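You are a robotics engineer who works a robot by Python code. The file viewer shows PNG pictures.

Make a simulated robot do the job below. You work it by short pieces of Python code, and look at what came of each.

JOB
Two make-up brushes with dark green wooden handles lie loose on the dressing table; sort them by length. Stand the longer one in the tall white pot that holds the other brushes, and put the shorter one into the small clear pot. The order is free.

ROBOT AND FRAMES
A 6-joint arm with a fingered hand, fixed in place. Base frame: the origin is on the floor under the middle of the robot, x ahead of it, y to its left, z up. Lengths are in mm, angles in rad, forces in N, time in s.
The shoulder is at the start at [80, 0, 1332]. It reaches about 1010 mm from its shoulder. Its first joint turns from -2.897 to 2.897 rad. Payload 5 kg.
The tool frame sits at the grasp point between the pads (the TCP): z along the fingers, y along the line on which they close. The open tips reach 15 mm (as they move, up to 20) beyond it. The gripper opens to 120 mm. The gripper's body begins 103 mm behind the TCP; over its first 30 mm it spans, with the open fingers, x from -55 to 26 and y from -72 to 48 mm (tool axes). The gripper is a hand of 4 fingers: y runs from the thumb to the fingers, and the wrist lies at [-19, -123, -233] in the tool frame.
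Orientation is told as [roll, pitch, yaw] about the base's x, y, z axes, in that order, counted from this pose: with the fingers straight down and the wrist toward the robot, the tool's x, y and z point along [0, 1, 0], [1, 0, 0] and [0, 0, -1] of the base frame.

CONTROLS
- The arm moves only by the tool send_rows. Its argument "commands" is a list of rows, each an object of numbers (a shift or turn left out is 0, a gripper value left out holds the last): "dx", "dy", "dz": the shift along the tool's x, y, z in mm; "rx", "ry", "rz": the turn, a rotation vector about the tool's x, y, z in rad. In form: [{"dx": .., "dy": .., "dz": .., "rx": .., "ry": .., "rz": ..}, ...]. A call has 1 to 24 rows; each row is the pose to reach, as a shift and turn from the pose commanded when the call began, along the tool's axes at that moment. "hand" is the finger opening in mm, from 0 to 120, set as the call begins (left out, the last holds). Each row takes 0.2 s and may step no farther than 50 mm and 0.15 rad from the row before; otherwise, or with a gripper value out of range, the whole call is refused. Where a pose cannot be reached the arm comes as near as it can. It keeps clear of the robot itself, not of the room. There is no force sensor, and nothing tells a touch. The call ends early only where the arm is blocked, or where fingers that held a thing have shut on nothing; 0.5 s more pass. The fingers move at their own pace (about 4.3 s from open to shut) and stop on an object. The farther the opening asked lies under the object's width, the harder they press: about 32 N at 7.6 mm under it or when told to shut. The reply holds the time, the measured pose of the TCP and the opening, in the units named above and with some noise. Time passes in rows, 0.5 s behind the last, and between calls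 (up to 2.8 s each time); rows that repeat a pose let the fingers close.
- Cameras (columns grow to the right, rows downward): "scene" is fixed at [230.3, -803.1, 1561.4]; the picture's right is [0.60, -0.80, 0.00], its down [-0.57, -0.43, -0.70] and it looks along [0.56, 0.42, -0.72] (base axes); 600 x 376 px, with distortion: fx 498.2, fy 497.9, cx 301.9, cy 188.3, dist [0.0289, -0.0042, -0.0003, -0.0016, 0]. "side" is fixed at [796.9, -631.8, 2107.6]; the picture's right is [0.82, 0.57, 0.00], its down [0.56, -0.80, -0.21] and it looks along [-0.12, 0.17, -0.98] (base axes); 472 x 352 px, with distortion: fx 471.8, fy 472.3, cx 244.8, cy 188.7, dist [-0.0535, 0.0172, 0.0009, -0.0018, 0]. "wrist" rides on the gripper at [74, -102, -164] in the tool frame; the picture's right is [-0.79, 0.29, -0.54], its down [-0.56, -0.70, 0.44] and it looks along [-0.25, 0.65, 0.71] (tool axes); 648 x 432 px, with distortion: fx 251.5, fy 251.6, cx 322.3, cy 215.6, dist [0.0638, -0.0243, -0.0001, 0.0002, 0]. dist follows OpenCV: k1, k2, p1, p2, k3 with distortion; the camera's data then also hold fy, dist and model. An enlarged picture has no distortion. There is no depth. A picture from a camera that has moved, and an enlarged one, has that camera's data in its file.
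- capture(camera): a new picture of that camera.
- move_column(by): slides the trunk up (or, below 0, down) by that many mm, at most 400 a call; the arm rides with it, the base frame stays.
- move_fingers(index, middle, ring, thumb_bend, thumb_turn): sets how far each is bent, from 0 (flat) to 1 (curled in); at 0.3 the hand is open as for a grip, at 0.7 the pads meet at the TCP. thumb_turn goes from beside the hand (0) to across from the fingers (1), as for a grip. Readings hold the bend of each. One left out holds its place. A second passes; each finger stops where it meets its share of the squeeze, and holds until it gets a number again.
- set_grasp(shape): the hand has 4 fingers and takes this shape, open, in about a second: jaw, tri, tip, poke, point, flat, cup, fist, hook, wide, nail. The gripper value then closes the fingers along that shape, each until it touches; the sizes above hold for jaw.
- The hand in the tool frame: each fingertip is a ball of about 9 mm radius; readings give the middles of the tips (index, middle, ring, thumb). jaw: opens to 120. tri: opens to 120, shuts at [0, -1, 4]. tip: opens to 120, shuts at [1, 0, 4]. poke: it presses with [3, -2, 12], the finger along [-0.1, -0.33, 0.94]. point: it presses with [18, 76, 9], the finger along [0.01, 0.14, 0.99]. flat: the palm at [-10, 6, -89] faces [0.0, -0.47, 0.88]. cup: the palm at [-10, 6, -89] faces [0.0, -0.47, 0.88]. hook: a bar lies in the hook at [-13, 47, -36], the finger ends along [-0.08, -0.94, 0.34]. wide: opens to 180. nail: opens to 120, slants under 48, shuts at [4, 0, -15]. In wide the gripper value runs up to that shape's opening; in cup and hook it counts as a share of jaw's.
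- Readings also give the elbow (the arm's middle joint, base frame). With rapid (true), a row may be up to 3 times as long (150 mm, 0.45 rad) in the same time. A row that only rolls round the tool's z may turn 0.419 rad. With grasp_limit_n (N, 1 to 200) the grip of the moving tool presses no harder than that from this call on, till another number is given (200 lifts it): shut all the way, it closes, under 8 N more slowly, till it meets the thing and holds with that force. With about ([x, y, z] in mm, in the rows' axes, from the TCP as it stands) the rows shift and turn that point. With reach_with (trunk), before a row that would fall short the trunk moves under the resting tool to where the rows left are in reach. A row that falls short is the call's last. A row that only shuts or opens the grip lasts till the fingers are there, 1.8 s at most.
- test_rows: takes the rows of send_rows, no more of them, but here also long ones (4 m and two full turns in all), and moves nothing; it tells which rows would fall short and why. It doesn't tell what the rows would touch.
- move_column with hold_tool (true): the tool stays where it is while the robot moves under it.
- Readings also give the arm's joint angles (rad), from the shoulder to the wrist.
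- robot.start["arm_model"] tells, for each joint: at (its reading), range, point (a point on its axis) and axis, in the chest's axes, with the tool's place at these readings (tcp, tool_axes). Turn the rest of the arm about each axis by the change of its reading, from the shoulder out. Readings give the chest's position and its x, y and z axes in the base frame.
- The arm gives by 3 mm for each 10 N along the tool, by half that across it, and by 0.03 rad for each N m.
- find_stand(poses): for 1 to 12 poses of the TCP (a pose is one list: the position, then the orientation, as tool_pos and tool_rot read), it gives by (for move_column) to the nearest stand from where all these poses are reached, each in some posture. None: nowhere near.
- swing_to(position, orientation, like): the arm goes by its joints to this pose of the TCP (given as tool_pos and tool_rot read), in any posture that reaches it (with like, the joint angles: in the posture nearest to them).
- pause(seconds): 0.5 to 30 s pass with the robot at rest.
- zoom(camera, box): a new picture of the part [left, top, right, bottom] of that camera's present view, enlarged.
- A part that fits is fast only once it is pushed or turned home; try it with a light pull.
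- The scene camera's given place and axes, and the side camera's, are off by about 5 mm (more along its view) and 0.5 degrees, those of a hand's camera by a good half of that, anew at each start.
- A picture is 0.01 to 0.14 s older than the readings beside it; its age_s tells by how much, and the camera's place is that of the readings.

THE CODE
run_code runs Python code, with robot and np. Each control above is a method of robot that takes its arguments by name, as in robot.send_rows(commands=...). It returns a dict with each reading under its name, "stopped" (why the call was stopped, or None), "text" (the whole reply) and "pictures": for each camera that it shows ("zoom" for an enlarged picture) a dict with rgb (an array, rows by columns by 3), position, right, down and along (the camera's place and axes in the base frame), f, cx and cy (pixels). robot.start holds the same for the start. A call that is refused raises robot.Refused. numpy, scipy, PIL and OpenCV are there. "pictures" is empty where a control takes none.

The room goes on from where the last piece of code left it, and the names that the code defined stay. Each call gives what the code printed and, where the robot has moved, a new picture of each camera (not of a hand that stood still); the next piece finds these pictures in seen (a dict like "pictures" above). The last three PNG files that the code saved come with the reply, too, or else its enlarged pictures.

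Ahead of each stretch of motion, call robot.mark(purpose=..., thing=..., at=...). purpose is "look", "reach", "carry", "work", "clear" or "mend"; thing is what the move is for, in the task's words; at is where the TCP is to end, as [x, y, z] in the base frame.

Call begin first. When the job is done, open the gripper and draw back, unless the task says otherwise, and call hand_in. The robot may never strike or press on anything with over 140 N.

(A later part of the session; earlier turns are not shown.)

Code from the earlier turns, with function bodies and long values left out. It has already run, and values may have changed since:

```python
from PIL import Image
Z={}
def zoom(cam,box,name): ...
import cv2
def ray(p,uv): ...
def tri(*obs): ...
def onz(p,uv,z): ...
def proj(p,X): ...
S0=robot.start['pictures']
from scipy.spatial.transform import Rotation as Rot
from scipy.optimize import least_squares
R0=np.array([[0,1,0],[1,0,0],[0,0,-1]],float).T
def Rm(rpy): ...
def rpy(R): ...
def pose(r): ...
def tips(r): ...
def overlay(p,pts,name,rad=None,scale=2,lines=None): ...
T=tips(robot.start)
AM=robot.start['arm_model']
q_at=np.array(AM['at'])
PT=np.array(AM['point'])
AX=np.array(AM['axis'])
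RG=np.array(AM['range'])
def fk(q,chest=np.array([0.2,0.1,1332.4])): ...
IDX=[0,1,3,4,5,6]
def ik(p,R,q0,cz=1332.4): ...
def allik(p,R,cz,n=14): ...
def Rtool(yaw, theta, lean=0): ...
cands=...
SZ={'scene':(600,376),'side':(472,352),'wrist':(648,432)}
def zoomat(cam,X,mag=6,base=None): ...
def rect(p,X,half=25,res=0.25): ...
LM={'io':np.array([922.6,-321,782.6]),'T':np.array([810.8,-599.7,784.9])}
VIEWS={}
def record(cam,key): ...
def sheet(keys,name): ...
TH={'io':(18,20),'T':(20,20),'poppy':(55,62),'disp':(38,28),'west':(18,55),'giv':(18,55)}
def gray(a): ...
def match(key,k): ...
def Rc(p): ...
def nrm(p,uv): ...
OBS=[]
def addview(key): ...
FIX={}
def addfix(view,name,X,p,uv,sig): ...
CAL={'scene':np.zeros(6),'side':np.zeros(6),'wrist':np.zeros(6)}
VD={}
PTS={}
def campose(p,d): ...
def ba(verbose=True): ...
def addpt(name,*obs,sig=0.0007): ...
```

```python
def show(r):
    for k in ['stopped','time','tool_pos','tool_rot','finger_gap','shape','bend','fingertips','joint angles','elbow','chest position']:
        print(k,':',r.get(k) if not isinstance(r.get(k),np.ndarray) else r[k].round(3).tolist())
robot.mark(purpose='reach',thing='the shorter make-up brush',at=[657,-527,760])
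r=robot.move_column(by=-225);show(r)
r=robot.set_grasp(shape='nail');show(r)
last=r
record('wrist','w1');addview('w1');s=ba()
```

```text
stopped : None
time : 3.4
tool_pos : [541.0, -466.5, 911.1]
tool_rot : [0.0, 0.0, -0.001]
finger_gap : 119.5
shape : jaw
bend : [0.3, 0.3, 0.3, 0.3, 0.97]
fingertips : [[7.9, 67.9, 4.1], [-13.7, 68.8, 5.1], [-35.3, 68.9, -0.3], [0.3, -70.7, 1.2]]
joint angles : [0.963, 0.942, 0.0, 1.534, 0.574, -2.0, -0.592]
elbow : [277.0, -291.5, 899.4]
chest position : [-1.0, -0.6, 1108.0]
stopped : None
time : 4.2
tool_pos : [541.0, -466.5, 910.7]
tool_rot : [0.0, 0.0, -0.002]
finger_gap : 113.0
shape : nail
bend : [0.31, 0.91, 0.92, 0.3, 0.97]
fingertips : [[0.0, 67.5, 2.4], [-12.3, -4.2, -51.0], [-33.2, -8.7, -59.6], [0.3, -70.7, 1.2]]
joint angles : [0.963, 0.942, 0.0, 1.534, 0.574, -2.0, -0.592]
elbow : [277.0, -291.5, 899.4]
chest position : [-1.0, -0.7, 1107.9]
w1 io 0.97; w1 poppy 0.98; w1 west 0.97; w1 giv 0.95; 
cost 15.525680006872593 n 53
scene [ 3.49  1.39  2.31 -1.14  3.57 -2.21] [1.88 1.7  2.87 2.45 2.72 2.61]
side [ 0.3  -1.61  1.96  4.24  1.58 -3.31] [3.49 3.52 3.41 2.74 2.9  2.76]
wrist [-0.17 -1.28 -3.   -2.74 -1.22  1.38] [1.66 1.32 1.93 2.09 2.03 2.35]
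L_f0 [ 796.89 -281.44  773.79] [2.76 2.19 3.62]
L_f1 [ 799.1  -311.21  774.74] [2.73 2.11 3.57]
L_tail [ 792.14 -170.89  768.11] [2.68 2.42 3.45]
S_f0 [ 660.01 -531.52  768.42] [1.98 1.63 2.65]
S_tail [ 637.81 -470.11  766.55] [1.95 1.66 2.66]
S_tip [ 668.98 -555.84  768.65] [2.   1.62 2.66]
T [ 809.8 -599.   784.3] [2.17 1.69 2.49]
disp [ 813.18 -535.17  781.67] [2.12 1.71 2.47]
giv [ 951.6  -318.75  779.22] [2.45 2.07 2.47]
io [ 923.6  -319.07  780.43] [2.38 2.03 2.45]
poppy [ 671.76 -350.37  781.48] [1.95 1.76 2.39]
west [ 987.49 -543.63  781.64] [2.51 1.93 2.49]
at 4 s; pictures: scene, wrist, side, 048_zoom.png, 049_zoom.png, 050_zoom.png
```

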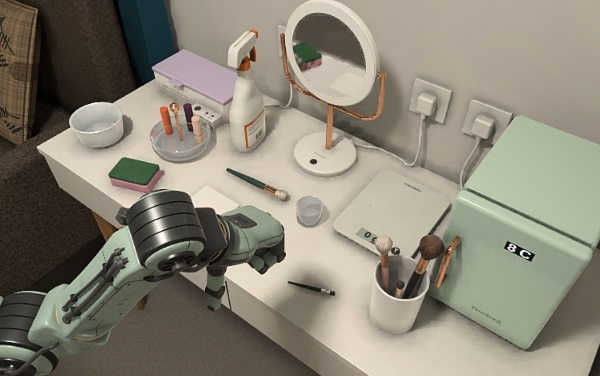

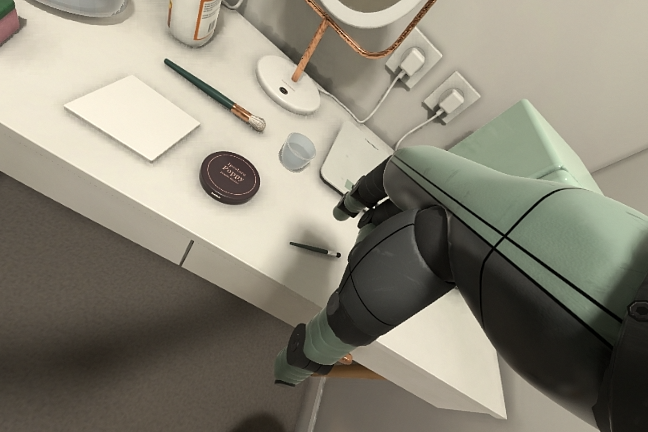

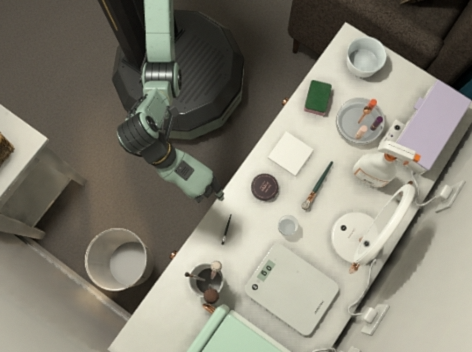

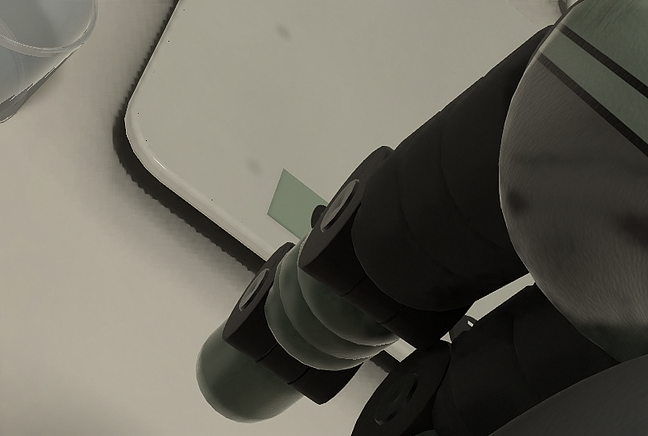

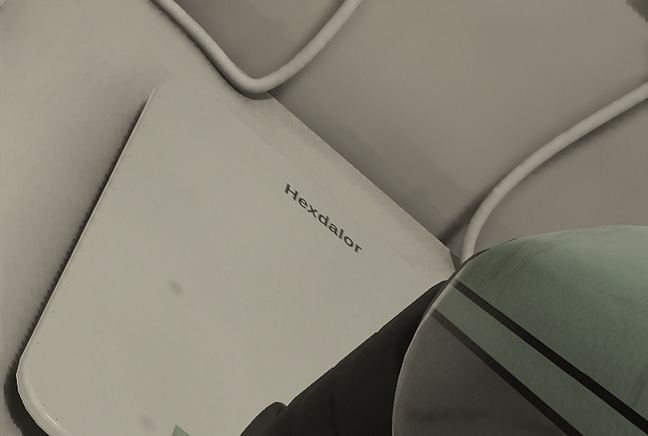

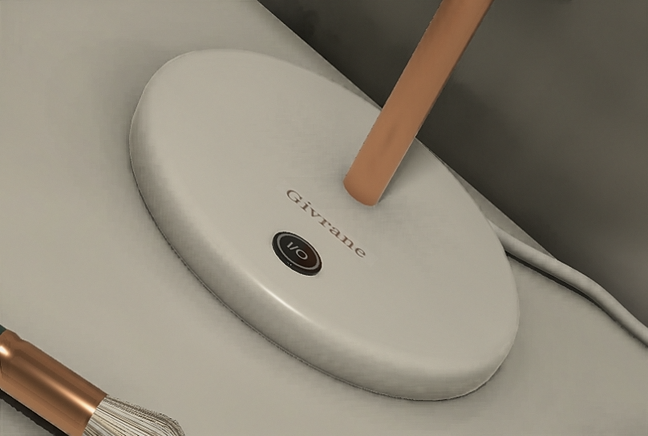

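```python
def zs(cam,X,mag,name):
    p=zoomat(cam,X,mag);Z[name]=p;Image.fromarray(p['rgb']).save(name+'.png');return p
zs('wrist',[653,-513,768],8,'w1_short');zs('wrist',[797,-265,772],4.8,'w1_long');zs('wrist',[789,-408,785],7,'w1_clear')
```

```text
at 7 s; pictures: w1_short.png, w1_long.png, w1_clear.png
```

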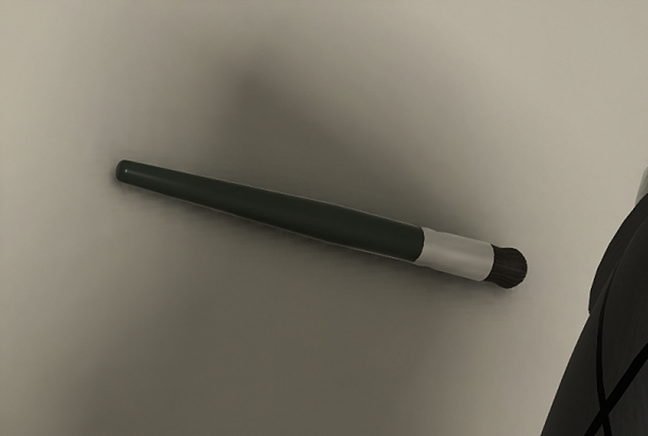

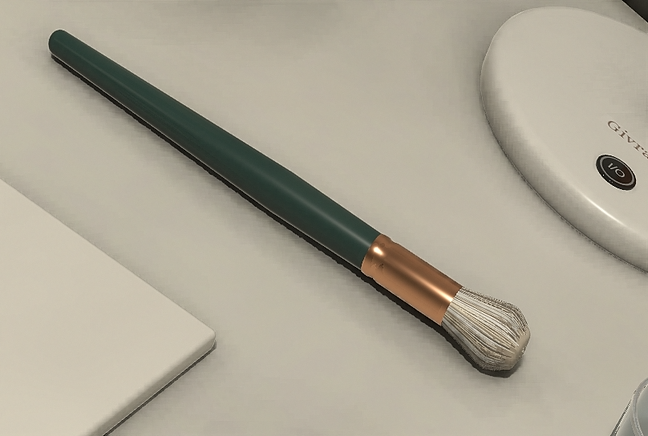

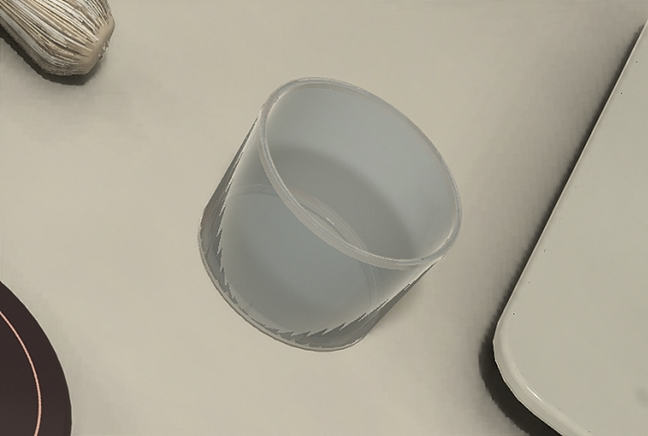

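```python
addpt('S_tail',('w1','w1_short',(117,170)));addpt('S_f0',('w1','w1_short',(419,244.5)));addpt('S_tip',('w1','w1_short',(527,271)))
addpt('L_tail',('w1','w1_long',(53,38)),sig=0.0012);addpt('L_f0',('w1','w1_long',(371,252)),sig=0.001);addpt('L_f1',('w1','w1_long',(451,306)),sig=0.001)
s=ba()
def cor(p,view=None,cam=None):
    if isinstance(p,str): p=Z[p]
    cam=cam or VIEWS[view]['cam']
    o,R=campose(p,CAL[cam]+VD.get(view,0));q=dict(p);q.update(position=o,right=R[:,0],down=R[:,1],along=R[:,2]);return q
def fitcircle(obs,x0):
    def f(x):
        r=[]
        for p,uvs in obs:
            for uv in uvs: r.append(np.linalg.norm(onz(p,uv,x[2])[:2]-x[:2])-x[3])
        return np.array(r)
    s=least_squares(f,x0);return s.x,np.abs(s.fun).max()
def clearfit():
    rim=[(cor('sc_clear','sc'),[(196,150),(296,77),(395,152),(296,229),(222,101),(370,102)]),
     (cor('si_clear','si'),[(144,158),(222,80),(301,158),(222,237)]),
     (cor('wr_clear','w0'),[(243,178),(322,106),(435,207),(355,280)]),
     (cor('w1_clear','w1'),[(258,125),(312,77),(462,218),(403,268)])]
    c,e=fitcircle(rim,[789,-408,803,27]);print('rim',c,e)
    foot=[(cor('sc_clear','sc'),[(204,245),(293,308),(382,248),(235,290),(350,292)]),
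      (cor('wr_clear','w0'),[(209,240),(310,331),(240,300)]),
      (cor('w1_clear','w1'),[(198,238),(328,351),(240,314)])]
    def f(x): return np.array([np.linalg.norm(onz(p,uv,x[0])[:2]-c[:2])-x[1] for p,uvs in foot for uv in uvs])
    s=least_squares(f,[765,25]);print('foot',s.x,s.fun)
    return c,s.x
CP,CF=clearfit()
p=Z['w1_short'];print('short dia',38*((PTS['S_f0']-p['position'])@p['along'])/p['f'])
p=Z['w1_long'];print('long dia',43*((PTS['L_f0']-p['position'])@p['along'])/p['f'],'head',68*((PTS['L_f1']-p['position'])@p['along'])/p['f'])
d=PTS['S_tip']-PTS['S_tail'];print(np.linalg.norm(d),np.degrees(np.arctan2(d[0],-d[1])),np.linalg.norm(PTS['S_f0']-PTS['S_tail']))
```

```text
cost 19.63228651369334 n 65
scene [ 3.56  0.99  2.83 -1.72  3.36 -1.91] [1.86 1.66 2.83 2.38 2.69 2.58]
side [ 0.4  -1.61  3.21  4.4   0.91 -3.16] [3.49 3.51 3.27 2.74 2.83 2.75]
wrist [ 0.05 -1.08 -2.94 -2.99 -1.09  1.33] [1.64 1.31 1.93 2.02 2.02 2.35]
L_f0 [ 796.   -281.91  774.51] [2.43 1.95 2.69]
L_f1 [ 798.4  -311.93  774.92] [2.42 1.89 2.68]
L_tail [ 790.48 -171.84  770.24] [2.32 2.16 2.67]
S_f0 [ 659.22 -531.77  769.61] [1.83 1.59 2.34]
S_tail [ 637.25 -470.32  767.21] [1.81 1.6  2.37]
S_tip [ 668.   -556.09  770.4 ] [1.84 1.6  2.35]
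T [ 808.85 -599.1   785.14] [2.   1.68 2.39]
disp [ 812.25 -535.38  782.46] [1.96 1.69 2.38]
giv [ 950.41 -319.38  779.95] [2.21 1.99 2.4 ]
io [ 922.47 -319.7   781.16] [2.15 1.95 2.37]
poppy [ 671.02 -350.91  782.45] [1.82 1.69 2.24]
west [ 986.26 -543.81  782.35] [2.28 1.92 2.42]
rim [ 789.67 -407.2   803.53   28.23] 1.0383144597506941
foot [765.15  25.8 ] [ 0.35 -0.05 -0.16 -0.17 -0.48  0.    0.2  -0.84  0.29  0.48  0.38]
short dia 7.477498267335323
long dia 14.560946102418164 head 23.51220258319141
91.1669754832888 19.725800673831753 65.30093768327463
at 7 s; pictures: none, as the robot has not moved
```

```python
from scipy.spatial.transform import Slerp
CMD=[np.array([541.1,-466.5,910.7]),Rm([0,0,-0.001])]
def mkrows(poses):
    p0,Rz=CMD;rows=[]
    for p,R in poses:
        d=Rz.T@(np.array(p)-p0);w=Rot.from_matrix(Rz.T@R).as_rotvec()
        rows.append(dict(zip(['dx','dy','dz','rx','ry','rz'],map(float,np.r_[d,w]))))
    return rows
def go(poses,**kw):
    global last
    r=robot.send_rows(commands=mkrows(poses),**kw);last=r
    if r['stopped'] is None: CMD[0],CMD[1]=np.array(poses[-1][0],float),poses[-1][1]
    else: print('STOPPED',r['text']);CMD[0],CMD[1]=pose(r)
    show(r);print('cmd',CMD[0],rpy(CMD[1]).round(3).tolist());return r
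def ease(n):
    t=np.arange(1,n+1)/n;return 0.5-0.5*np.cos(np.pi*t)
def bez(P,s):
    P=[np.array(a,float) for a in P]
    while len(P)>1: P=[(1-s)*a+s*b for a,b in zip(P[:-1],P[1:])]
    return P[0]
def path(ctrl,R1,n,r0=0,r1=1):
    sl=Slerp([0,1],Rot.from_matrix([CMD[1],R1]))
    return [(bez([CMD[0]]+list(ctrl),s),sl(np.clip((s-r0)/(r1-r0),0,1)).as_matrix()) for s in ease(n)]
def check(poses):
    q=np.array(last['joint angles']);cz=last['chest position'][2];pp,RR=CMD
    for p,R in poses:
        q,e=ik(np.array(p),R,q,cz);P=fk(q,np.array([0,0,cz]))[2]
        print(np.round(p),'step %.0f %.2f'%(np.linalg.norm(p-pp),Rot.from_matrix(RR.T@R).magnitude()),q,round(e,1),'el',P[3].round(),'wr',P[5].round(),'cam',(p+R@[74,-102,-164]).round());pp,RR=p,R
uS=(PTS['S_tip']-PTS['S_tail']);uS/=np.linalg.norm(uS)
gS=PTS['S_tail']+70*uS;RS=Rtool(19.7,5)
pre=np.r_[gS[:2],765+10+32]-RS@np.array([4,0,-15.])
ps=path([[620,-515,900],pre+[0,0,45],pre],RS,16,0,0.9)
check(ps);check([(pre-[0,0,33],RS)])
t=robot.test_rows(commands=mkrows(ps+[(pre-[0,0,34],RS)]));print(t['text'])
```

```text
[ 543. -468.  910.] step 3 0.00 [ 0.96  0.95  0.    1.52  0.57 -1.99 -0.6 ] 0.0 el [ 282. -289.  901.] wr [ 420. -488. 1143.] cam [ 441. -394. 1074.]
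[ 550. -472.  909.] step 8 0.01 [ 0.96  0.96  0.    1.49  0.57 -1.98 -0.62] 0.0 el [ 285. -290.  906.] wr [ 427. -492. 1142.] cam [ 447. -399. 1073.]
[ 560. -478.  907.] step 12 0.02 [ 0.95  0.98  0.    1.43  0.56 -1.95 -0.65] 0.0 el [ 289. -292.  912.] wr [ 437. -500. 1140.] cam [ 456. -406. 1070.]
[ 573. -486.  903.] step 16 0.02 [ 0.94  1.    0.    1.36  0.56 -1.91 -0.69] 0.0 el [ 294. -294.  921.] wr [ 451. -509. 1136.] cam [ 467. -416. 1066.]
[ 588. -495.  897.] step 19 0.03 [ 0.93  1.03  0.    1.27  0.55 -1.86 -0.74] 0.0 el [ 300. -296.  932.] wr [ 466. -520. 1130.] cam [ 480. -427. 1059.]
[ 604. -505.  888.] step 20 0.03 [ 0.92  1.06  0.    1.17  0.55 -1.8  -0.8 ] 0.0 el [ 306. -299.  944.] wr [ 482. -532. 1121.] cam [ 493. -439. 1049.]
[ 618. -514.  877.] step 20 0.04 [ 0.92  1.1   0.    1.05  0.55 -1.74 -0.87] 0.0 el [ 311. -301.  956.] wr [ 497. -543. 1110.] cam [ 505. -450. 1038.]
[ 631. -522.  864.] step 20 0.04 [ 0.91  1.13  0.    0.94  0.55 -1.68 -0.94] 0.0 el [ 316. -303.  970.] wr [ 511. -554. 1098.] cam [ 515. -461. 1024.]
[ 642. -529.  851.] step 19 0.04 [ 0.9   1.17  0.    0.82  0.56 -1.62 -1.02] 0.0 el [ 321. -306.  983.] wr [ 523. -563. 1084.] cam [ 524. -471. 1010.]
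[ 651. -534.  837.] step 17 0.04 [ 0.9   1.2   0.    0.7   0.56 -1.56 -1.09] 0.0 el [ 325. -308.  997.] wr [ 532. -570. 1070.] cam [ 530. -479.  995.]
[ 656. -537.  824.] step 14 0.03 [ 0.9   1.24  0.    0.59  0.57 -1.5  -1.17] 0.0 el [ 328. -310. 1011.] wr [ 539. -575. 1058.] cam [ 533. -485.  982.]
[ 660. -539.  813.] step 12 0.03 [ 0.9   1.27  0.    0.48  0.58 -1.45 -1.23] 0.0 el [ 330. -313. 1025.] wr [ 543. -579. 1047.] cam [ 535. -489.  970.]
[ 662. -541.  804.] step 9 0.02 [ 0.9   1.3   0.    0.38  0.59 -1.4  -1.29] 0.0 el [ 332. -314. 1038.] wr [ 546. -581. 1038.] cam [ 536. -492.  961.]
[ 662. -541.  798.] step 7 0.00 [ 0.9   1.32  0.    0.33  0.59 -1.37 -1.31] 0.0 el [ 332. -315. 1044.] wr [ 546. -582. 1031.] cam [ 537. -493.  955.]
[ 663. -541.  794.] step 4 0.00 [ 0.9   1.33  0.    0.3   0.59 -1.35 -1.32] 0.0 el [ 333. -315. 1048.] wr [ 546. -582. 1027.] cam [ 537. -493.  951.]
[ 663. -541.  792.] step 1 0.00 [ 0.9   1.33  0.    0.29  0.59 -1.35 -1.32] 0.0 el [ 333. -316. 1049.] wr [ 546. -582. 1026.] cam [ 537. -493.  949.]
[ 663. -541.  759.] step 208 0.36 [ 0.89  1.32  0.    0.21  0.61 -1.27 -1.38] 2.8 el [ 333. -315. 1046.] wr [ 544. -579.  993.] cam [ 537. -493.  916.]
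would fall short: row 17 (row 17: the arm is stretched; short by 23.0 mm and 0.0 rad; the last pose is in reach with the trunk moved by -50.0 mm; with reach_with the robot looks for a place from which the rows are in reach)
fingertips at the last pose, as now bent (base frame): [[726.0, -519.0, 755.0], [660.0, -550.0, 814.0], [664.0, -570.0, 825.0], [597.0, -566.0, 756.0]]
at 9 s; pictures: scene, wrist, side
```

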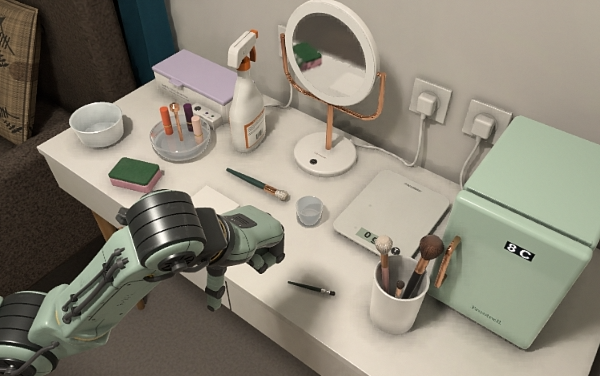

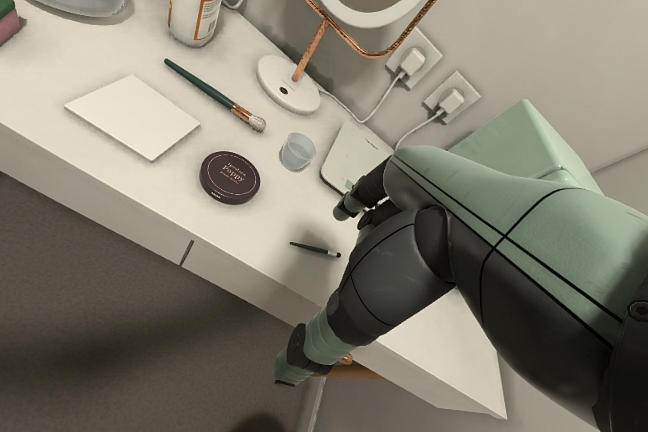

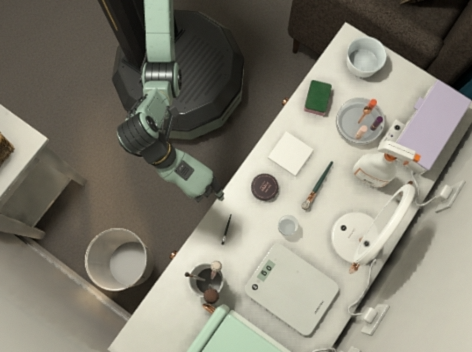

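```python
gS=PTS['S_tail']+69*uS
for cz in [1108,1060]:
    for th in [5,7,9,11]:
        R=Rtool(19.7,th);p=np.r_[gS[:2],773]-R@np.array([4,0,-15.])
        q,e=ik(p,R,[0.8,1.1,0,0.6,0.6,-1.4,-0.8],cz);print(cz,th,q,round(e,1))
for th in [7,8,9]:
    R=Rtool(19.7,th);p=np.r_[gS[:2],770]-R@np.array([4,0,-15.])
    print(th,robot.test_rows(commands=mkrows([(p+[0,0,60],R),(p+[0,0,30],R),(p+[0,0,15],R),(p+[2,-2,0],R)]))['text'])
```

```text
1108 5 [ 0.89  1.32  0.    0.21  0.61 -1.27 -1.38] 2.3
1108 7 [ 0.89  1.22  0.    0.42  0.58 -1.34 -1.32] 0.0
1108 9 [ 0.89  1.16  0.    0.56  0.57 -1.37 -1.3 ] 0.0
1108 11 [ 0.88  1.11  0.    0.65  0.55 -1.38 -1.29] 0.0
1060 5 [ 0.89  1.3   0.    0.39  0.59 -1.4  -1.28] 0.0
1060 7 [ 0.89  1.23  0.    0.54  0.57 -1.45 -1.25] 0.0
1060 9 [ 0.89  1.19  0.    0.64  0.56 -1.46 -1.24] 0.0
1060 11 [ 0.88  1.15  0.    0.72  0.54 -1.47 -1.24] 0.0
7 every row is in reach
fingertips at the last pose, as now bent (base frame): [[728.0, -521.0, 752.0], [661.0, -550.0, 812.0], [665.0, -569.0, 823.0], [598.0, -567.0, 753.0]]
8 every row is in reach
fingertips at the last pose, as now bent (base frame): [[728.0, -521.0, 752.0], [661.0, -549.0, 812.0], [665.0, -569.0, 824.0], [598.0, -568.0, 753.0]]
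9 every row is in reach
fingertips at the last pose, as now bent (base frame): [[729.0, -521.0, 752.0], [661.0, -548.0, 812.0], [664.0, -568.0, 824.0], [599.0, -568.0, 753.0]]
at 11 s; pictures: scene, wrist, side
```

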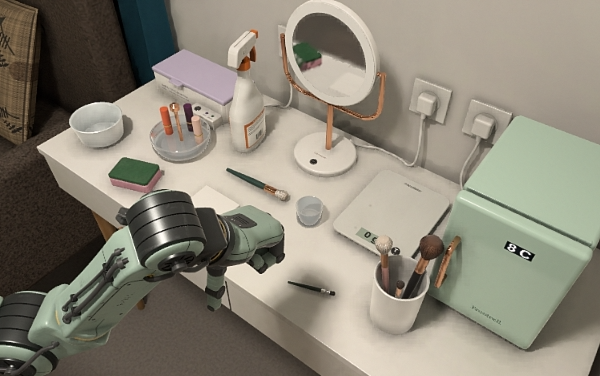

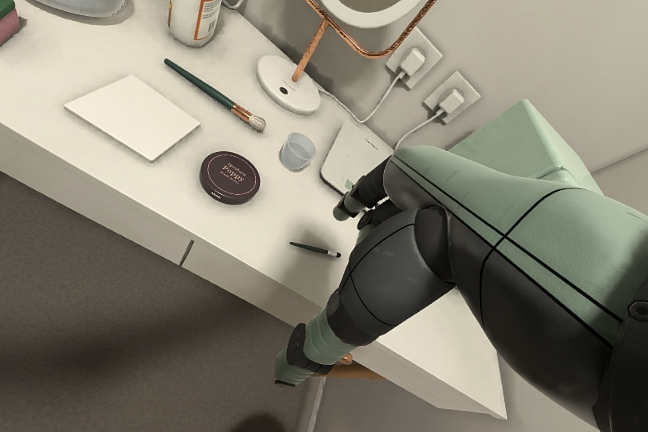

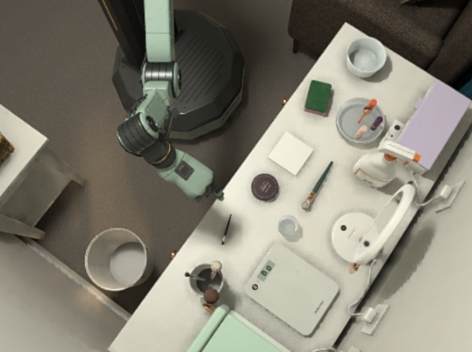

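```python
RS=Rtool(19.7,7.5)
pre=np.r_[gS[:2],765+10+28]-RS@np.array([4,0,-15.])
robot.mark(purpose='reach',thing='the shorter make-up brush',at=[float(pre[0]),float(pre[1]),761])
r=go(path([[620,-515,900],pre+[0,0,45],pre],RS,16,0,0.9),hand=18)
print(tips(r))
record('wrist','w2');addview('w2')
zs('wrist',[655,-520,785],4,'w2_short');zs('scene',[655,-520,785],5,'s2_short');zs('side',[655,-520,785],5,'i2_short')
```

```text
stopped : None
time : 14.2
tool_pos : [661.0, -541.1, 786.9]
tool_rot : [-0.128, -0.001, 0.343]
finger_gap : 18.1
shape : nail
bend : [0.73, 0.93, 0.95, 0.48, 1.0]
fingertips : [[5.2, 18.9, -14.7], [-12.5, -5.0, -55.4], [-33.2, -8.2, -65.7], [3.4, -19.3, -15.9]]
joint angles : [0.892, 1.21, 0.0, 0.536, 0.572, -1.417, -1.272]
elbow : [330.4, -305.5, 998.9]
chest position : [-0.8, -0.7, 1107.9]
cmd [ 662.52 -540.81  788.65] [-0.131, 0.0, 0.344]
[[ 676.42 -528.12  800.83]
 [ 658.03 -547.82  843.44]
 [ 661.47 -566.99  856.29]
 [ 640.99 -542.51  802.22]]
w2 io 0.95; w2 poppy 0.87; w2 giv 0.94;
at 14 s; pictures: scene, wrist, side, w2_short.png, s2_short.png, i2_short.png
```

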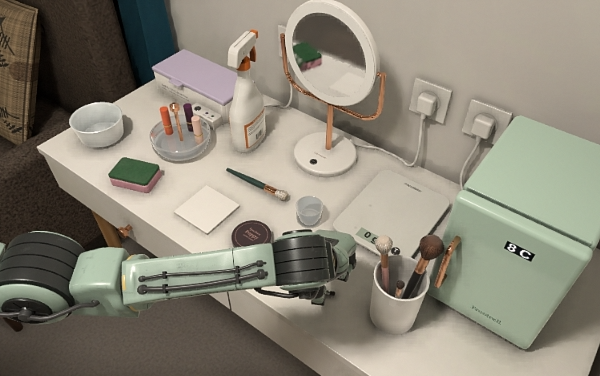

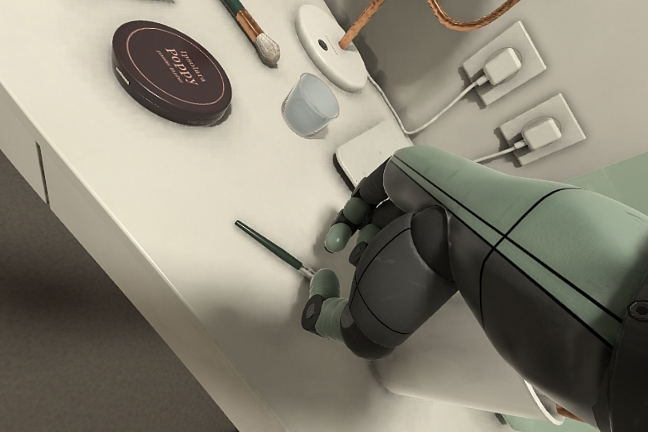

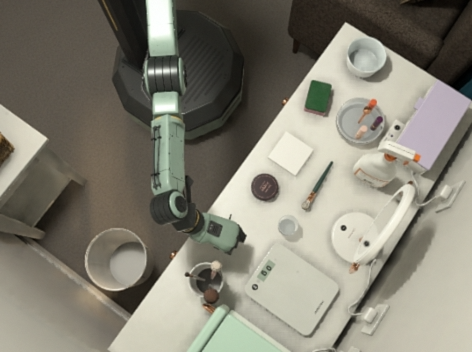

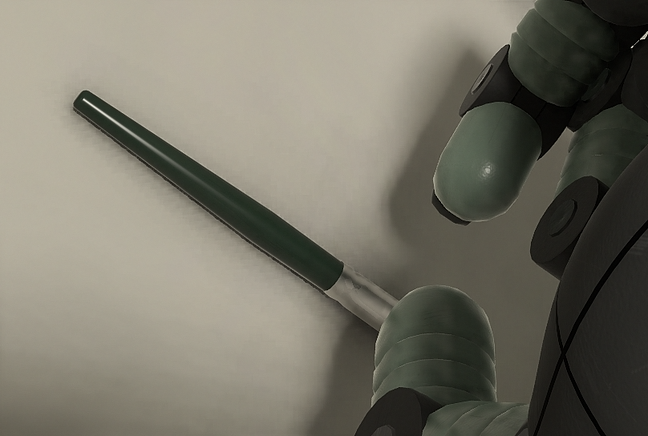

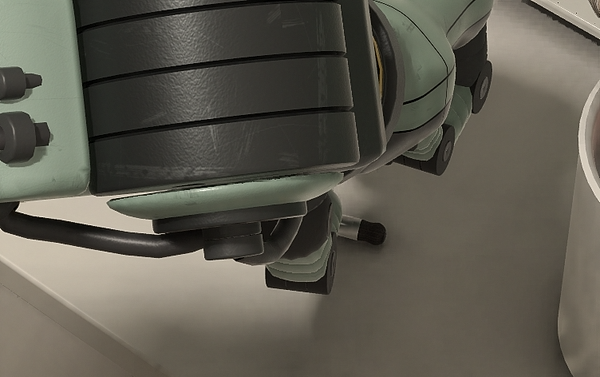

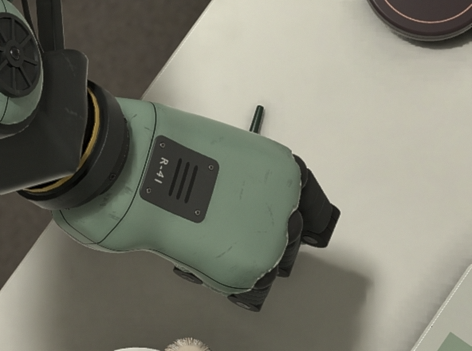

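```python
def ballfit(p,uvs):
    D=np.array([ray(p,uv)[1] for uv in uvs]);a=np.linalg.lstsq(D,np.ones(len(D)),rcond=None)[0];n=np.linalg.norm(a)
    p=Z[p] if isinstance(p,str) else p
    return proj(p,p['position']+a/n*200),np.sqrt(1-1/n**2)
T2=tips(last)
bi=ballfit('w2_short',[(433,180),(440,203),(455,216),(475,222),(497,217),(513,203)])
bt=ballfit('w2_short',[(388,316),(405,296),(438,285),(470,296),(488,320),(494,345)])
p=Z['w2_short']
print(bi[0],bi[1]*np.linalg.norm(T2[0]-p['position']),proj(cor(p,'w2'),T2[0]));print(bt[0],bt[1]*np.linalg.norm(T2[3]-p['position']),proj(cor(p,'w2'),T2[3]))
addpt('S_tail',('w2','w2_short',(77,98)),sig=0.001);addpt('S_f0',('w2','w2_short',(334,276)),sig=0.0015)
s=ba()
overlay(cor(p,'w2'),T2[[0,3]],'o1.png',9,lines=[[PTS['S_tail'],PTS['S_tip']]])
```

```text
[476.49 177.85] 8.730611520022565 [455.96 172.56]
[437.46 342.51] 9.787291919232754 [410.03 340.09]
cost 31.151401587578377 n 75
scene [ 2.03  1.13  2.99 -0.89  6.33 -3.18] [1.67 1.55 2.48 2.06 2.14 2.46]
side [ 0.79 -1.58 -0.04  3.24  2.95 -2.34] [3.48 3.51 2.78 2.68 2.67 2.51]
wrist [-1.6  -2.82 -1.65 -2.95  0.92  0.76] [1.29 1.07 1.82 1.66 1.64 2.32]
L_f0 [ 800.03 -280.49  771.38] [2.01 1.41 2.41]
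L_f1 [ 802.41 -310.68  771.87] [2.   1.36 2.4 ]
L_tail [ 794.57 -169.85  766.88] [1.87 1.58 2.36]
S_f0 [ 662.22 -531.43  767.  ] [1.39 1.2  2.02]
S_tail [ 640.42 -469.93  764.02] [1.36 1.2  2.  ]
S_tip [ 671.01 -555.98  767.88] [1.41 1.22 2.05]
T [ 812.54 -599.19  782.78] [1.46 1.23 2.09]
disp [ 815.97 -535.21  780.06] [1.43 1.22 2.09]
giv [ 955.2  -318.28  777.03] [1.51 1.39 2.07]
io [ 927.14 -318.63  778.27] [1.48 1.36 2.04]
poppy [ 674.4  -349.75  779.3 ] [1.29 1.22 1.83]
west [ 990.84 -543.88  780.09] [1.61 1.38 2.15]
at 14 s; pictures: o1.png
```

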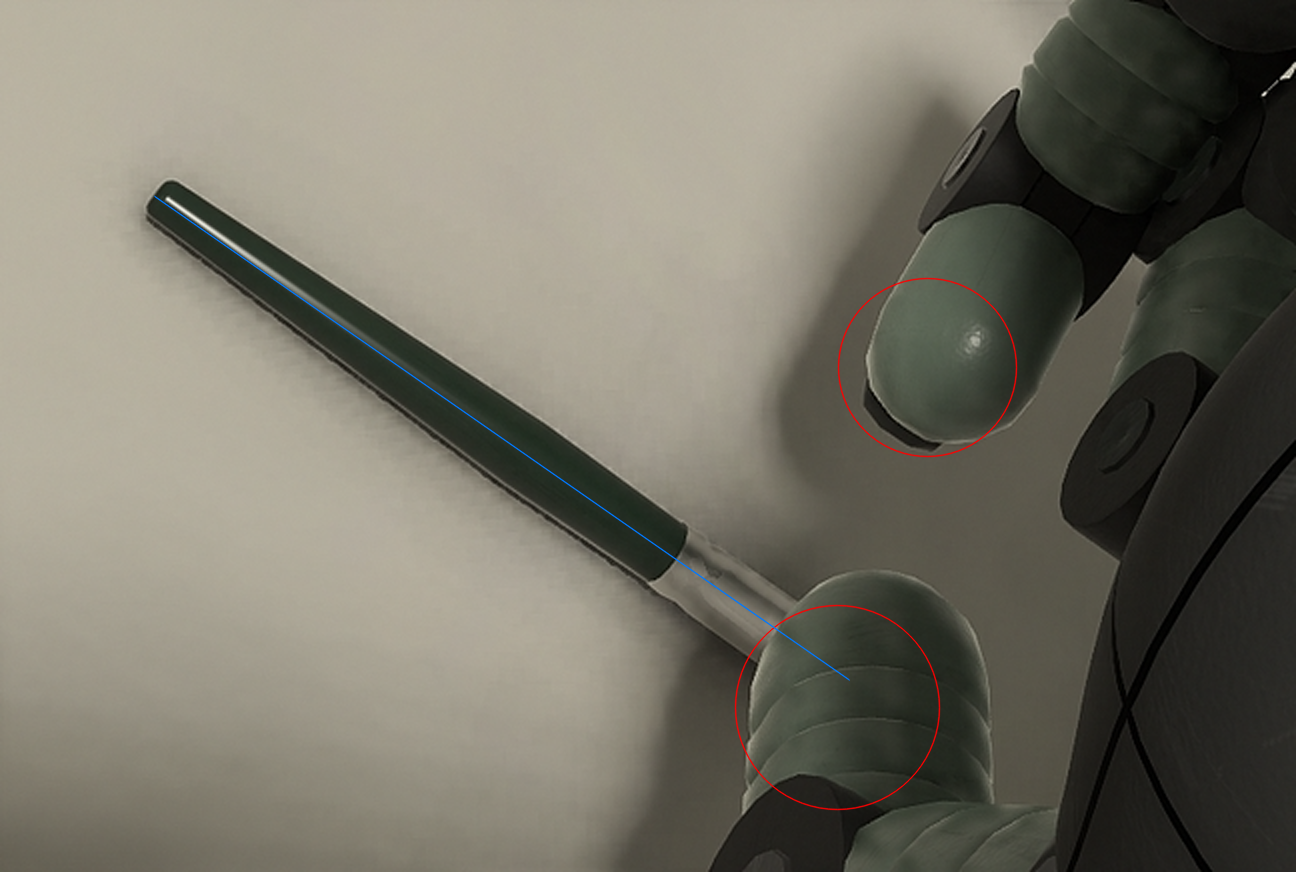

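```python
addfix('w2','t2_idx',T2[0],'w2_short',bi[0],0.003);addfix('w2','t2_th',T2[3],'w2_short',bt[0],0.004)
s=ba();CP,CF=clearfit()
def resid():
    for v,n,xy,sg in OBS:
        o,R=campose(VIEWS[v]['full'],CAL[VIEWS[v]['cam']]+VD.get(v,0));c=R.T@((FIX[n] if n in FIX else PTS[n])-o);e=(c[:2]/c[2]-xy)
        if np.abs(e/sg).max()>1: print(v,n,e/sg,e*c[2])
resid();print({k:(v*np.r_[1,1,1,1e3,1e3,1e3]) for k,v in VD.items()})
p,R=pose(last)
for n in ['S_tail','S_f0','S_tip']: print(n,R.T@(PTS[n]-p))
for k in ['w0','w1','w2']: print(VIEWS[k]['full']['position'],[None if z is None else z['position'].tolist() for z in VIEWS[k]['z'].values()])
print(R.T@(VIEWS['w2']['full']['position']-p));p0_,R0_=pose(robot.start);print(R0_.T@(VIEWS['w0']['full']['position']-p0_))
```

```text
cost 40.309589819207005 n 79
scene [ 2.27  0.27  1.94 -3.69  5.32 -0.88] [1.66 1.51 1.82 1.74 2.06 2.29]
side [ 1.07 -1.28  0.47  3.86  2.31 -1.03] [3.45 3.51 2.52 2.66 2.58 2.46]
wrist [-3.98 -1.97 -1.32 -4.71  1.27  1.53] [0.6  0.64 1.38 1.53 1.47 2.29]
L_f0 [ 799.23 -279.88  768.63] [1.83 0.93 1.89]
L_f1 [ 801.59 -310.11  769.1 ] [1.81 0.86 1.87]
L_tail [ 793.86 -169.15  764.19] [1.67 1.16 1.87]
S_f0 [ 660.98 -531.05  764.17] [1.06 0.58 1.31]
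S_tail [ 639.2  -469.35  761.23] [1.03 0.55 1.34]
S_tip [ 669.76 -555.66  765.03] [1.08 0.62 1.32]
T [ 811.55 -599.2   779.77] [1.18 0.65 1.26]
disp [ 815.06 -535.07  777.05] [1.12 0.63 1.24]
giv [ 954.61 -318.    774.11] [1.25 0.91 1.28]
io [ 926.51 -318.3   775.37] [1.21 0.86 1.26]
poppy [ 673.36 -349.    776.63] [0.97 0.61 1.15]
west [ 990.11 -544.04  777.05] [1.36 0.89 1.26]
rim [ 792.61 -405.99  798.09   28.41] 0.9769105870504831
foot [759.43  25.98] [ 0.32 -0.06 -0.12 -0.18 -0.46 -0.03  0.22 -0.84  0.27  0.5   0.38]
w2 t2_th [-1.18  1.13] [-0.84  0.81]
{'w0': array([ 0.09, -0.05, -0.27,  0.49,  0.25, -0.45]), 'w1': array([ 0.13,  0.21,  0.43, -1.22,  0.42,  0.77]), 'w2': array([-0.3 , -0.19, -0.17,  0.54, -0.62, -0.26])}
S_tail [77.57  3.57 15.9 ]
S_f0 [12.3   3.34 21.34]
S_tip [-13.73   3.34  23.82]
[ 439.6 -393.9 1298.7] [[439.6, -393.9, 1298.7], [439.6, -393.9, 1298.7], [439.6, -393.9, 1298.7], [439.6, -393.9, 1298.7], [439.6, -393.9, 1298.7], [439.6, -393.9, 1298.7], [439.6, -393.9, 1298.7], [439.6, -393.9, 1298.7]]
[ 438.4 -392.6 1074.6] [[438.4, -392.7, 1074.5], [438.4, -392.7, 1074.5], [438.4, -392.7, 1074.5], [438.4, -392.7, 1074.5], [438.4, -392.7, 1074.5], [438.5, -392.7, 1074.5]]
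[ 534.2 -487.8  940.9] [[534.2, -487.8, 940.9], [534.2, -487.8, 940.9], [534.2, -487.8, 940.9], [534.2, -487.8, 940.9], [534.2, -487.8, 940.9], [534.2, -487.8, 940.9]]
[  72.41 -101.33 -164.69]
[  72.5  -101.77 -163.6 ]
at 14 s; pictures: none, as the robot has not moved
```

```python
uS=(PTS['S_tip']-PTS['S_tail']);uS/=np.linalg.norm(uS);gS=PTS['S_tail']+70*uS
mid=T2[[0,3]].mean(0)
tgt=CMD[0]+np.r_[gS[:2],772.5]-mid;print(tgt)
ps=path([np.r_[tgt[:2],CMD[0][2]-10],tgt],RS,7)
print(robot.test_rows(commands=mkrows(ps+[(tgt-[0,0,5],RS)]))['text'])
robot.mark(purpose='reach',thing='the shorter make-up brush',at=tgt.tolist())
r=go(ps);print(tips(r))
p=zs('wrist',[660,-528,768],5,'w3_short')
overlay(cor(p,cam='wrist'),tips(r)[[0,3]],'o1.png',9,lines=[[PTS['S_tail'],PTS['S_tip']]])
```

```text
[ 666.36 -540.77  759.62]
every row is in reach
fingertips at the last pose, as now bent (base frame): [[682.0, -529.0, 768.0], [663.0, -547.0, 811.0], [667.0, -567.0, 823.0], [646.0, -543.0, 769.0]]
stopped : None
time : 15.9
tool_pos : [665.3, -542.2, 760.7]
tool_rot : [-0.128, -0.001, 0.343]
finger_gap : 18.1
shape : nail
bend : [0.73, 0.93, 0.95, 0.48, 1.0]
fingertips : [[5.2, 18.9, -14.7], [-12.5, -5.0, -55.4], [-33.2, -8.2, -65.7], [3.4, -19.3, -15.9]]
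joint angles : [0.888, 1.232, 0.0, 0.408, 0.583, -1.326, -1.328]
elbow : [330.0, -306.5, 1009.1]
chest position : [-0.9, -0.8, 1107.9]
cmd [ 666.36 -540.77  759.62] [-0.131, 0.0, 0.344]
[[ 680.72 -529.22  774.63]
 [ 662.33 -548.92  817.24]
 [ 665.77 -568.09  830.09]
 [ 645.29 -543.61  776.02]]
at 16 s; pictures: scene, wrist, side, w3_short.png, o1.png
```

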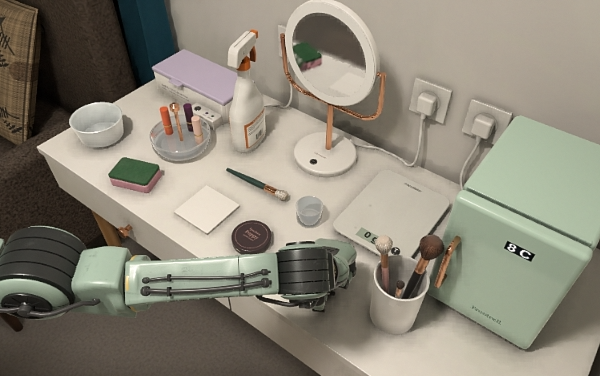

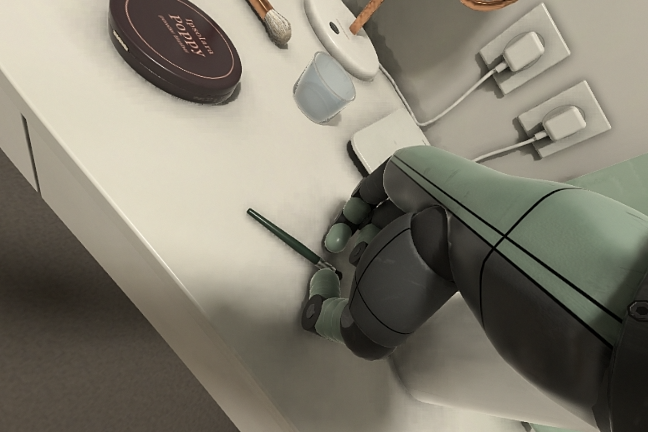

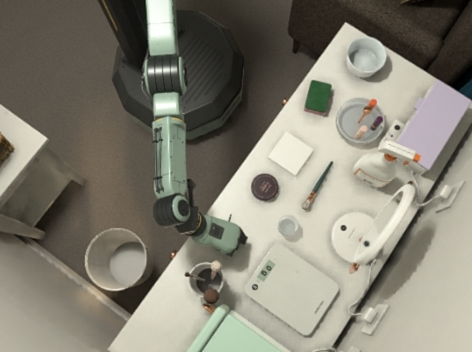

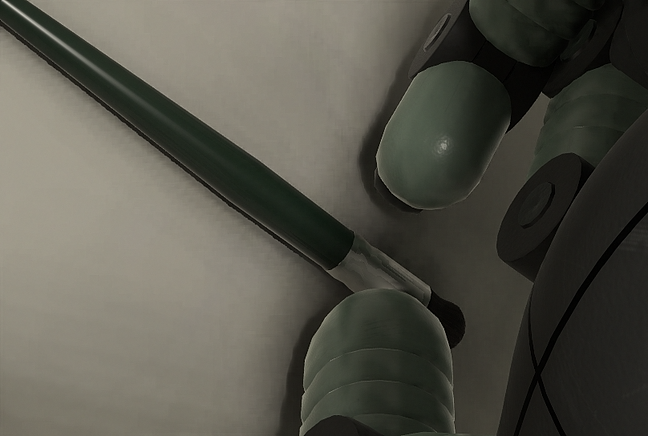

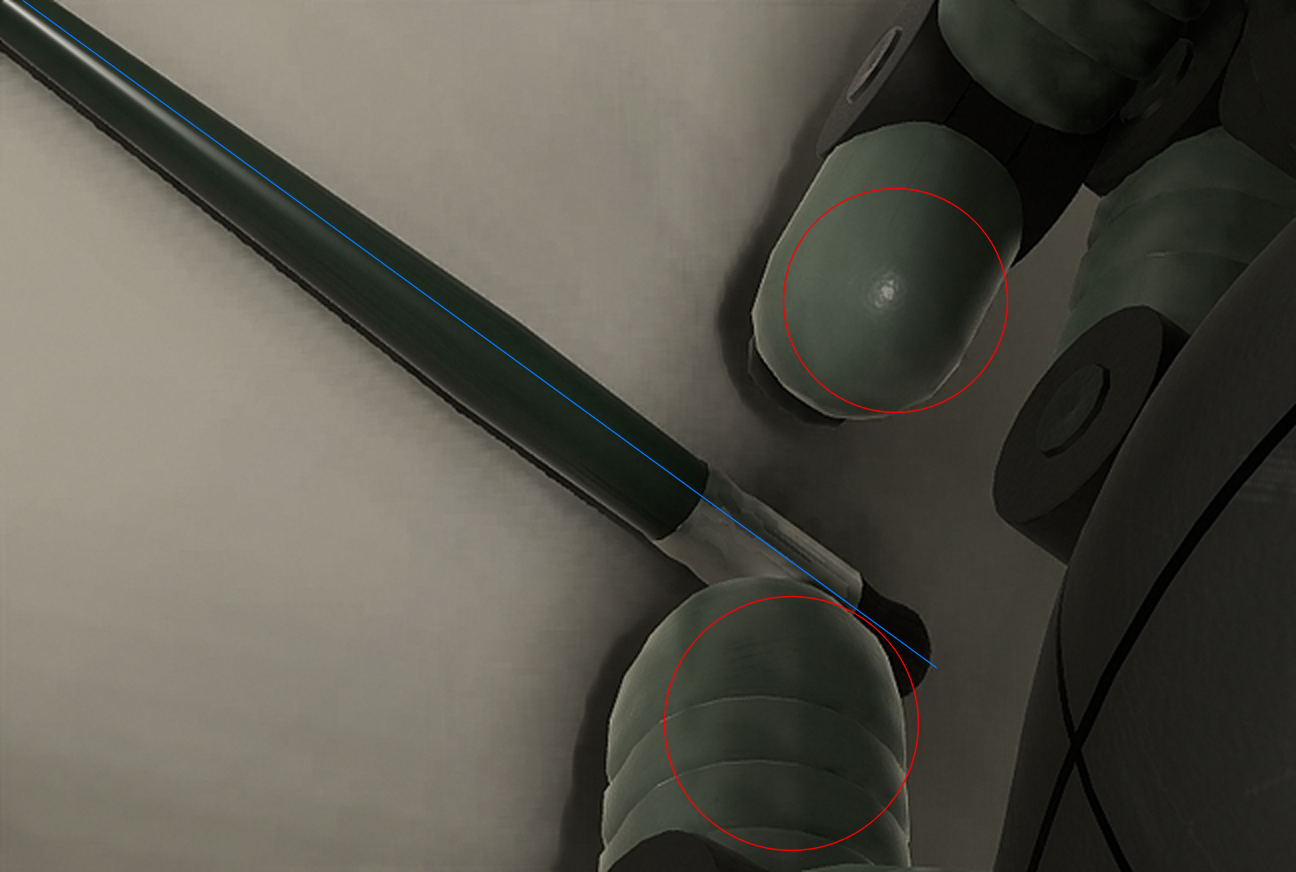

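```python
p,R=pose(last);print(R.T@(Z['w3_short']['position']-p))
CAMT=np.array([74,-102,-164.])
RCT=R0_.T@Rc(VIEWS['w0']['full'])
def toolfromcam(pc):
    R=Rc(pc)@RCT.T;return pc['position']-R@CAMT,R
for pc in [VIEWS['w0']['full'],VIEWS['w1']['full'],VIEWS['w2']['full'],Z['w3_short']]:
    a,b=toolfromcam(pc);print(a,rpy(b).round(4).tolist())
print('fk',fk(np.array(last['joint angles']),np.array(last['chest position']))[0],fk(np.array([0.892, 1.21, 0.0, 0.536, 0.572, -1.417, -1.272]),np.array(last['chest position']))[0])
record('wrist','w3');addview('w3')
p=zs('wrist',[652,-512,765],3.6,'w3_short2')
```

```text
[  74.36 -101.94 -162.02]
[ 541.53 -468.   1134.7 ] [0.0, 0.0, -0.001]
[ 540.63 -466.92  910.89] [-0.0025, -0.001, 0.0008]
[ 662.35 -542.49  788.05] [-0.1308, -0.001, 0.3444]
[ 665.44 -542.38  758.9 ] [-0.1316, 0.0003, 0.3452]
fk [ 664.72 -542.15  760.7 ] [ 660.71 -542.05  788.19]
w3 io 0.88;
at 16 s; pictures: w3_short2.png
```

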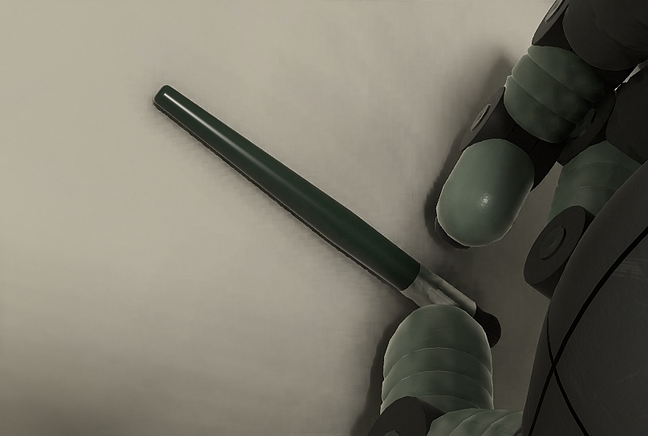

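```python
FT=np.array(last['fingertips'])
a,b=toolfromcam(VIEWS['w2']['full']);FIX['t2_idx']=a+b@FT[0];FIX['t2_th']=a+b@FT[3]
addpt('S_tail',('w3','w3_short2',(158,93)),sig=0.001);addpt('S_f0',('w3','w3_short2',(411,277)),sig=0.0015)
s=ba();CP,CF=clearfit();resid()
a,b=toolfromcam(VIEWS['w3']['full']);T3=a+FT@b.T;print(T3)
for n in ['S_tail','S_f0','S_tip']: print(n,b.T@(PTS[n]-a))
```

```text
cost 47.2535838369502 n 85
scene [ 2.27  0.54  0.32 -2.65  6.06 -1.87] [1.63 1.49 1.78 1.71 1.99 2.28]
side [ 0.72 -1.46 -2.8   3.41  2.35 -1.53] [3.45 3.51 2.41 2.66 2.58 2.44]
wrist [-1.77 -2.2  -2.44 -4.26  0.61  0.93] [0.55 0.6  1.36 1.44 1.37 2.29]
L_f0 [ 799.6  -280.45  769.92] [1.8  0.9  1.87]
L_f1 [ 801.97 -310.73  770.39] [1.79 0.83 1.84]
L_tail [ 794.17 -169.52  765.44] [1.64 1.13 1.83]
S_f0 [ 661.25 -532.06  765.64] [1.05 0.55 1.26]
S_tail [ 639.42 -470.35  762.72] [1.   0.54 1.29]
S_tip [ 670.02 -556.66  766.6 ] [1.06 0.61 1.3 ]
T [ 812.03 -600.1   781.21] [1.15 0.62 1.23]
disp [ 815.55 -535.93  778.41] [1.09 0.61 1.2 ]
giv [ 955.3  -318.45  775.27] [1.18 0.87 1.22]
io [ 927.2  -318.76  776.5 ] [1.14 0.82 1.2 ]
poppy [ 673.5  -349.83  778.15] [0.95 0.59 1.11]
west [ 990.88 -544.76  778.33] [1.3  0.86 1.21]
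rim [ 792.99 -406.75  799.45   28.44] 1.0515726652685942
foot [760.76  26.  ] [ 0.3  -0.04 -0.11 -0.17 -0.45 -0.03  0.22 -0.84  0.26  0.51  0.35]
[[ 680.84 -529.32  772.78]
 [ 662.49 -548.89  815.46]
 [ 665.97 -568.01  828.39]
 [ 645.44 -543.77  774.22]]
S_tail [ 75.42  -0.12 -13.84]
S_f0 [10.15 -0.46 -8.14]
S_tip [-15.86  -0.53  -5.67]
at 16 s; pictures: none, as the robot has not moved
```

```python
tgt=CMD[0]-[0,0,3.3]
robot.mark(purpose='reach',thing='the shorter make-up brush',at=tgt.tolist())
r=go([(tgt,RS)])
r=go([(tgt,RS)],hand=0,grasp_limit_n=5)
p=zs('wrist',[652,-512,765],3.6,'w4_short');print(toolfromcam(p)[0],rpy(toolfromcam(p)[1]).round(4).tolist())
```

```text
stopped : None
time : 16.7
tool_pos : [664.5, -540.3, 756.7]
tool_rot : [-0.128, -0.001, 0.343]
finger_gap : 18.1
shape : nail
bend : [0.73, 0.93, 0.95, 0.48, 1.0]
fingertips : [[5.2, 18.9, -14.7], [-12.5, -5.0, -55.4], [-33.2, -8.2, -65.7], [3.4, -19.3, -15.9]]
joint angles : [0.888, 1.225, 0.0, 0.412, 0.583, -1.323, -1.33]
elbow : [327.3, -306.2, 1008.0]
chest position : [-1.0, -0.7, 1107.9]
cmd [ 666.36 -540.77  756.32] [-0.131, 0.0, 0.344]
stopped : None
time : 18.0
tool_pos : [664.6, -540.5, 756.5]
tool_rot : [-0.128, -0.001, 0.343]
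finger_gap : 1.5
shape : nail
bend : [0.75, 0.94, 0.96, 0.5, 1.0]
fingertips : [[5.7, 9.2, -14.7], [-12.2, -4.8, -58.7], [-33.5, -8.4, -68.1], [2.8, -12.8, -15.9]]
joint angles : [0.888, 1.225, 0.0, 0.41, 0.583, -1.323, -1.33]
elbow : [327.3, -306.2, 1008.0]
chest position : [-0.8, -0.9, 1107.9]
cmd [ 666.36 -540.77  756.32] [-0.131, 0.0, 0.344]
[ 665.97 -541.78  756.01] [-0.1295, -0.0007, 0.3448]
at 18 s; pictures: scene, wrist, side, w4_short.png
```

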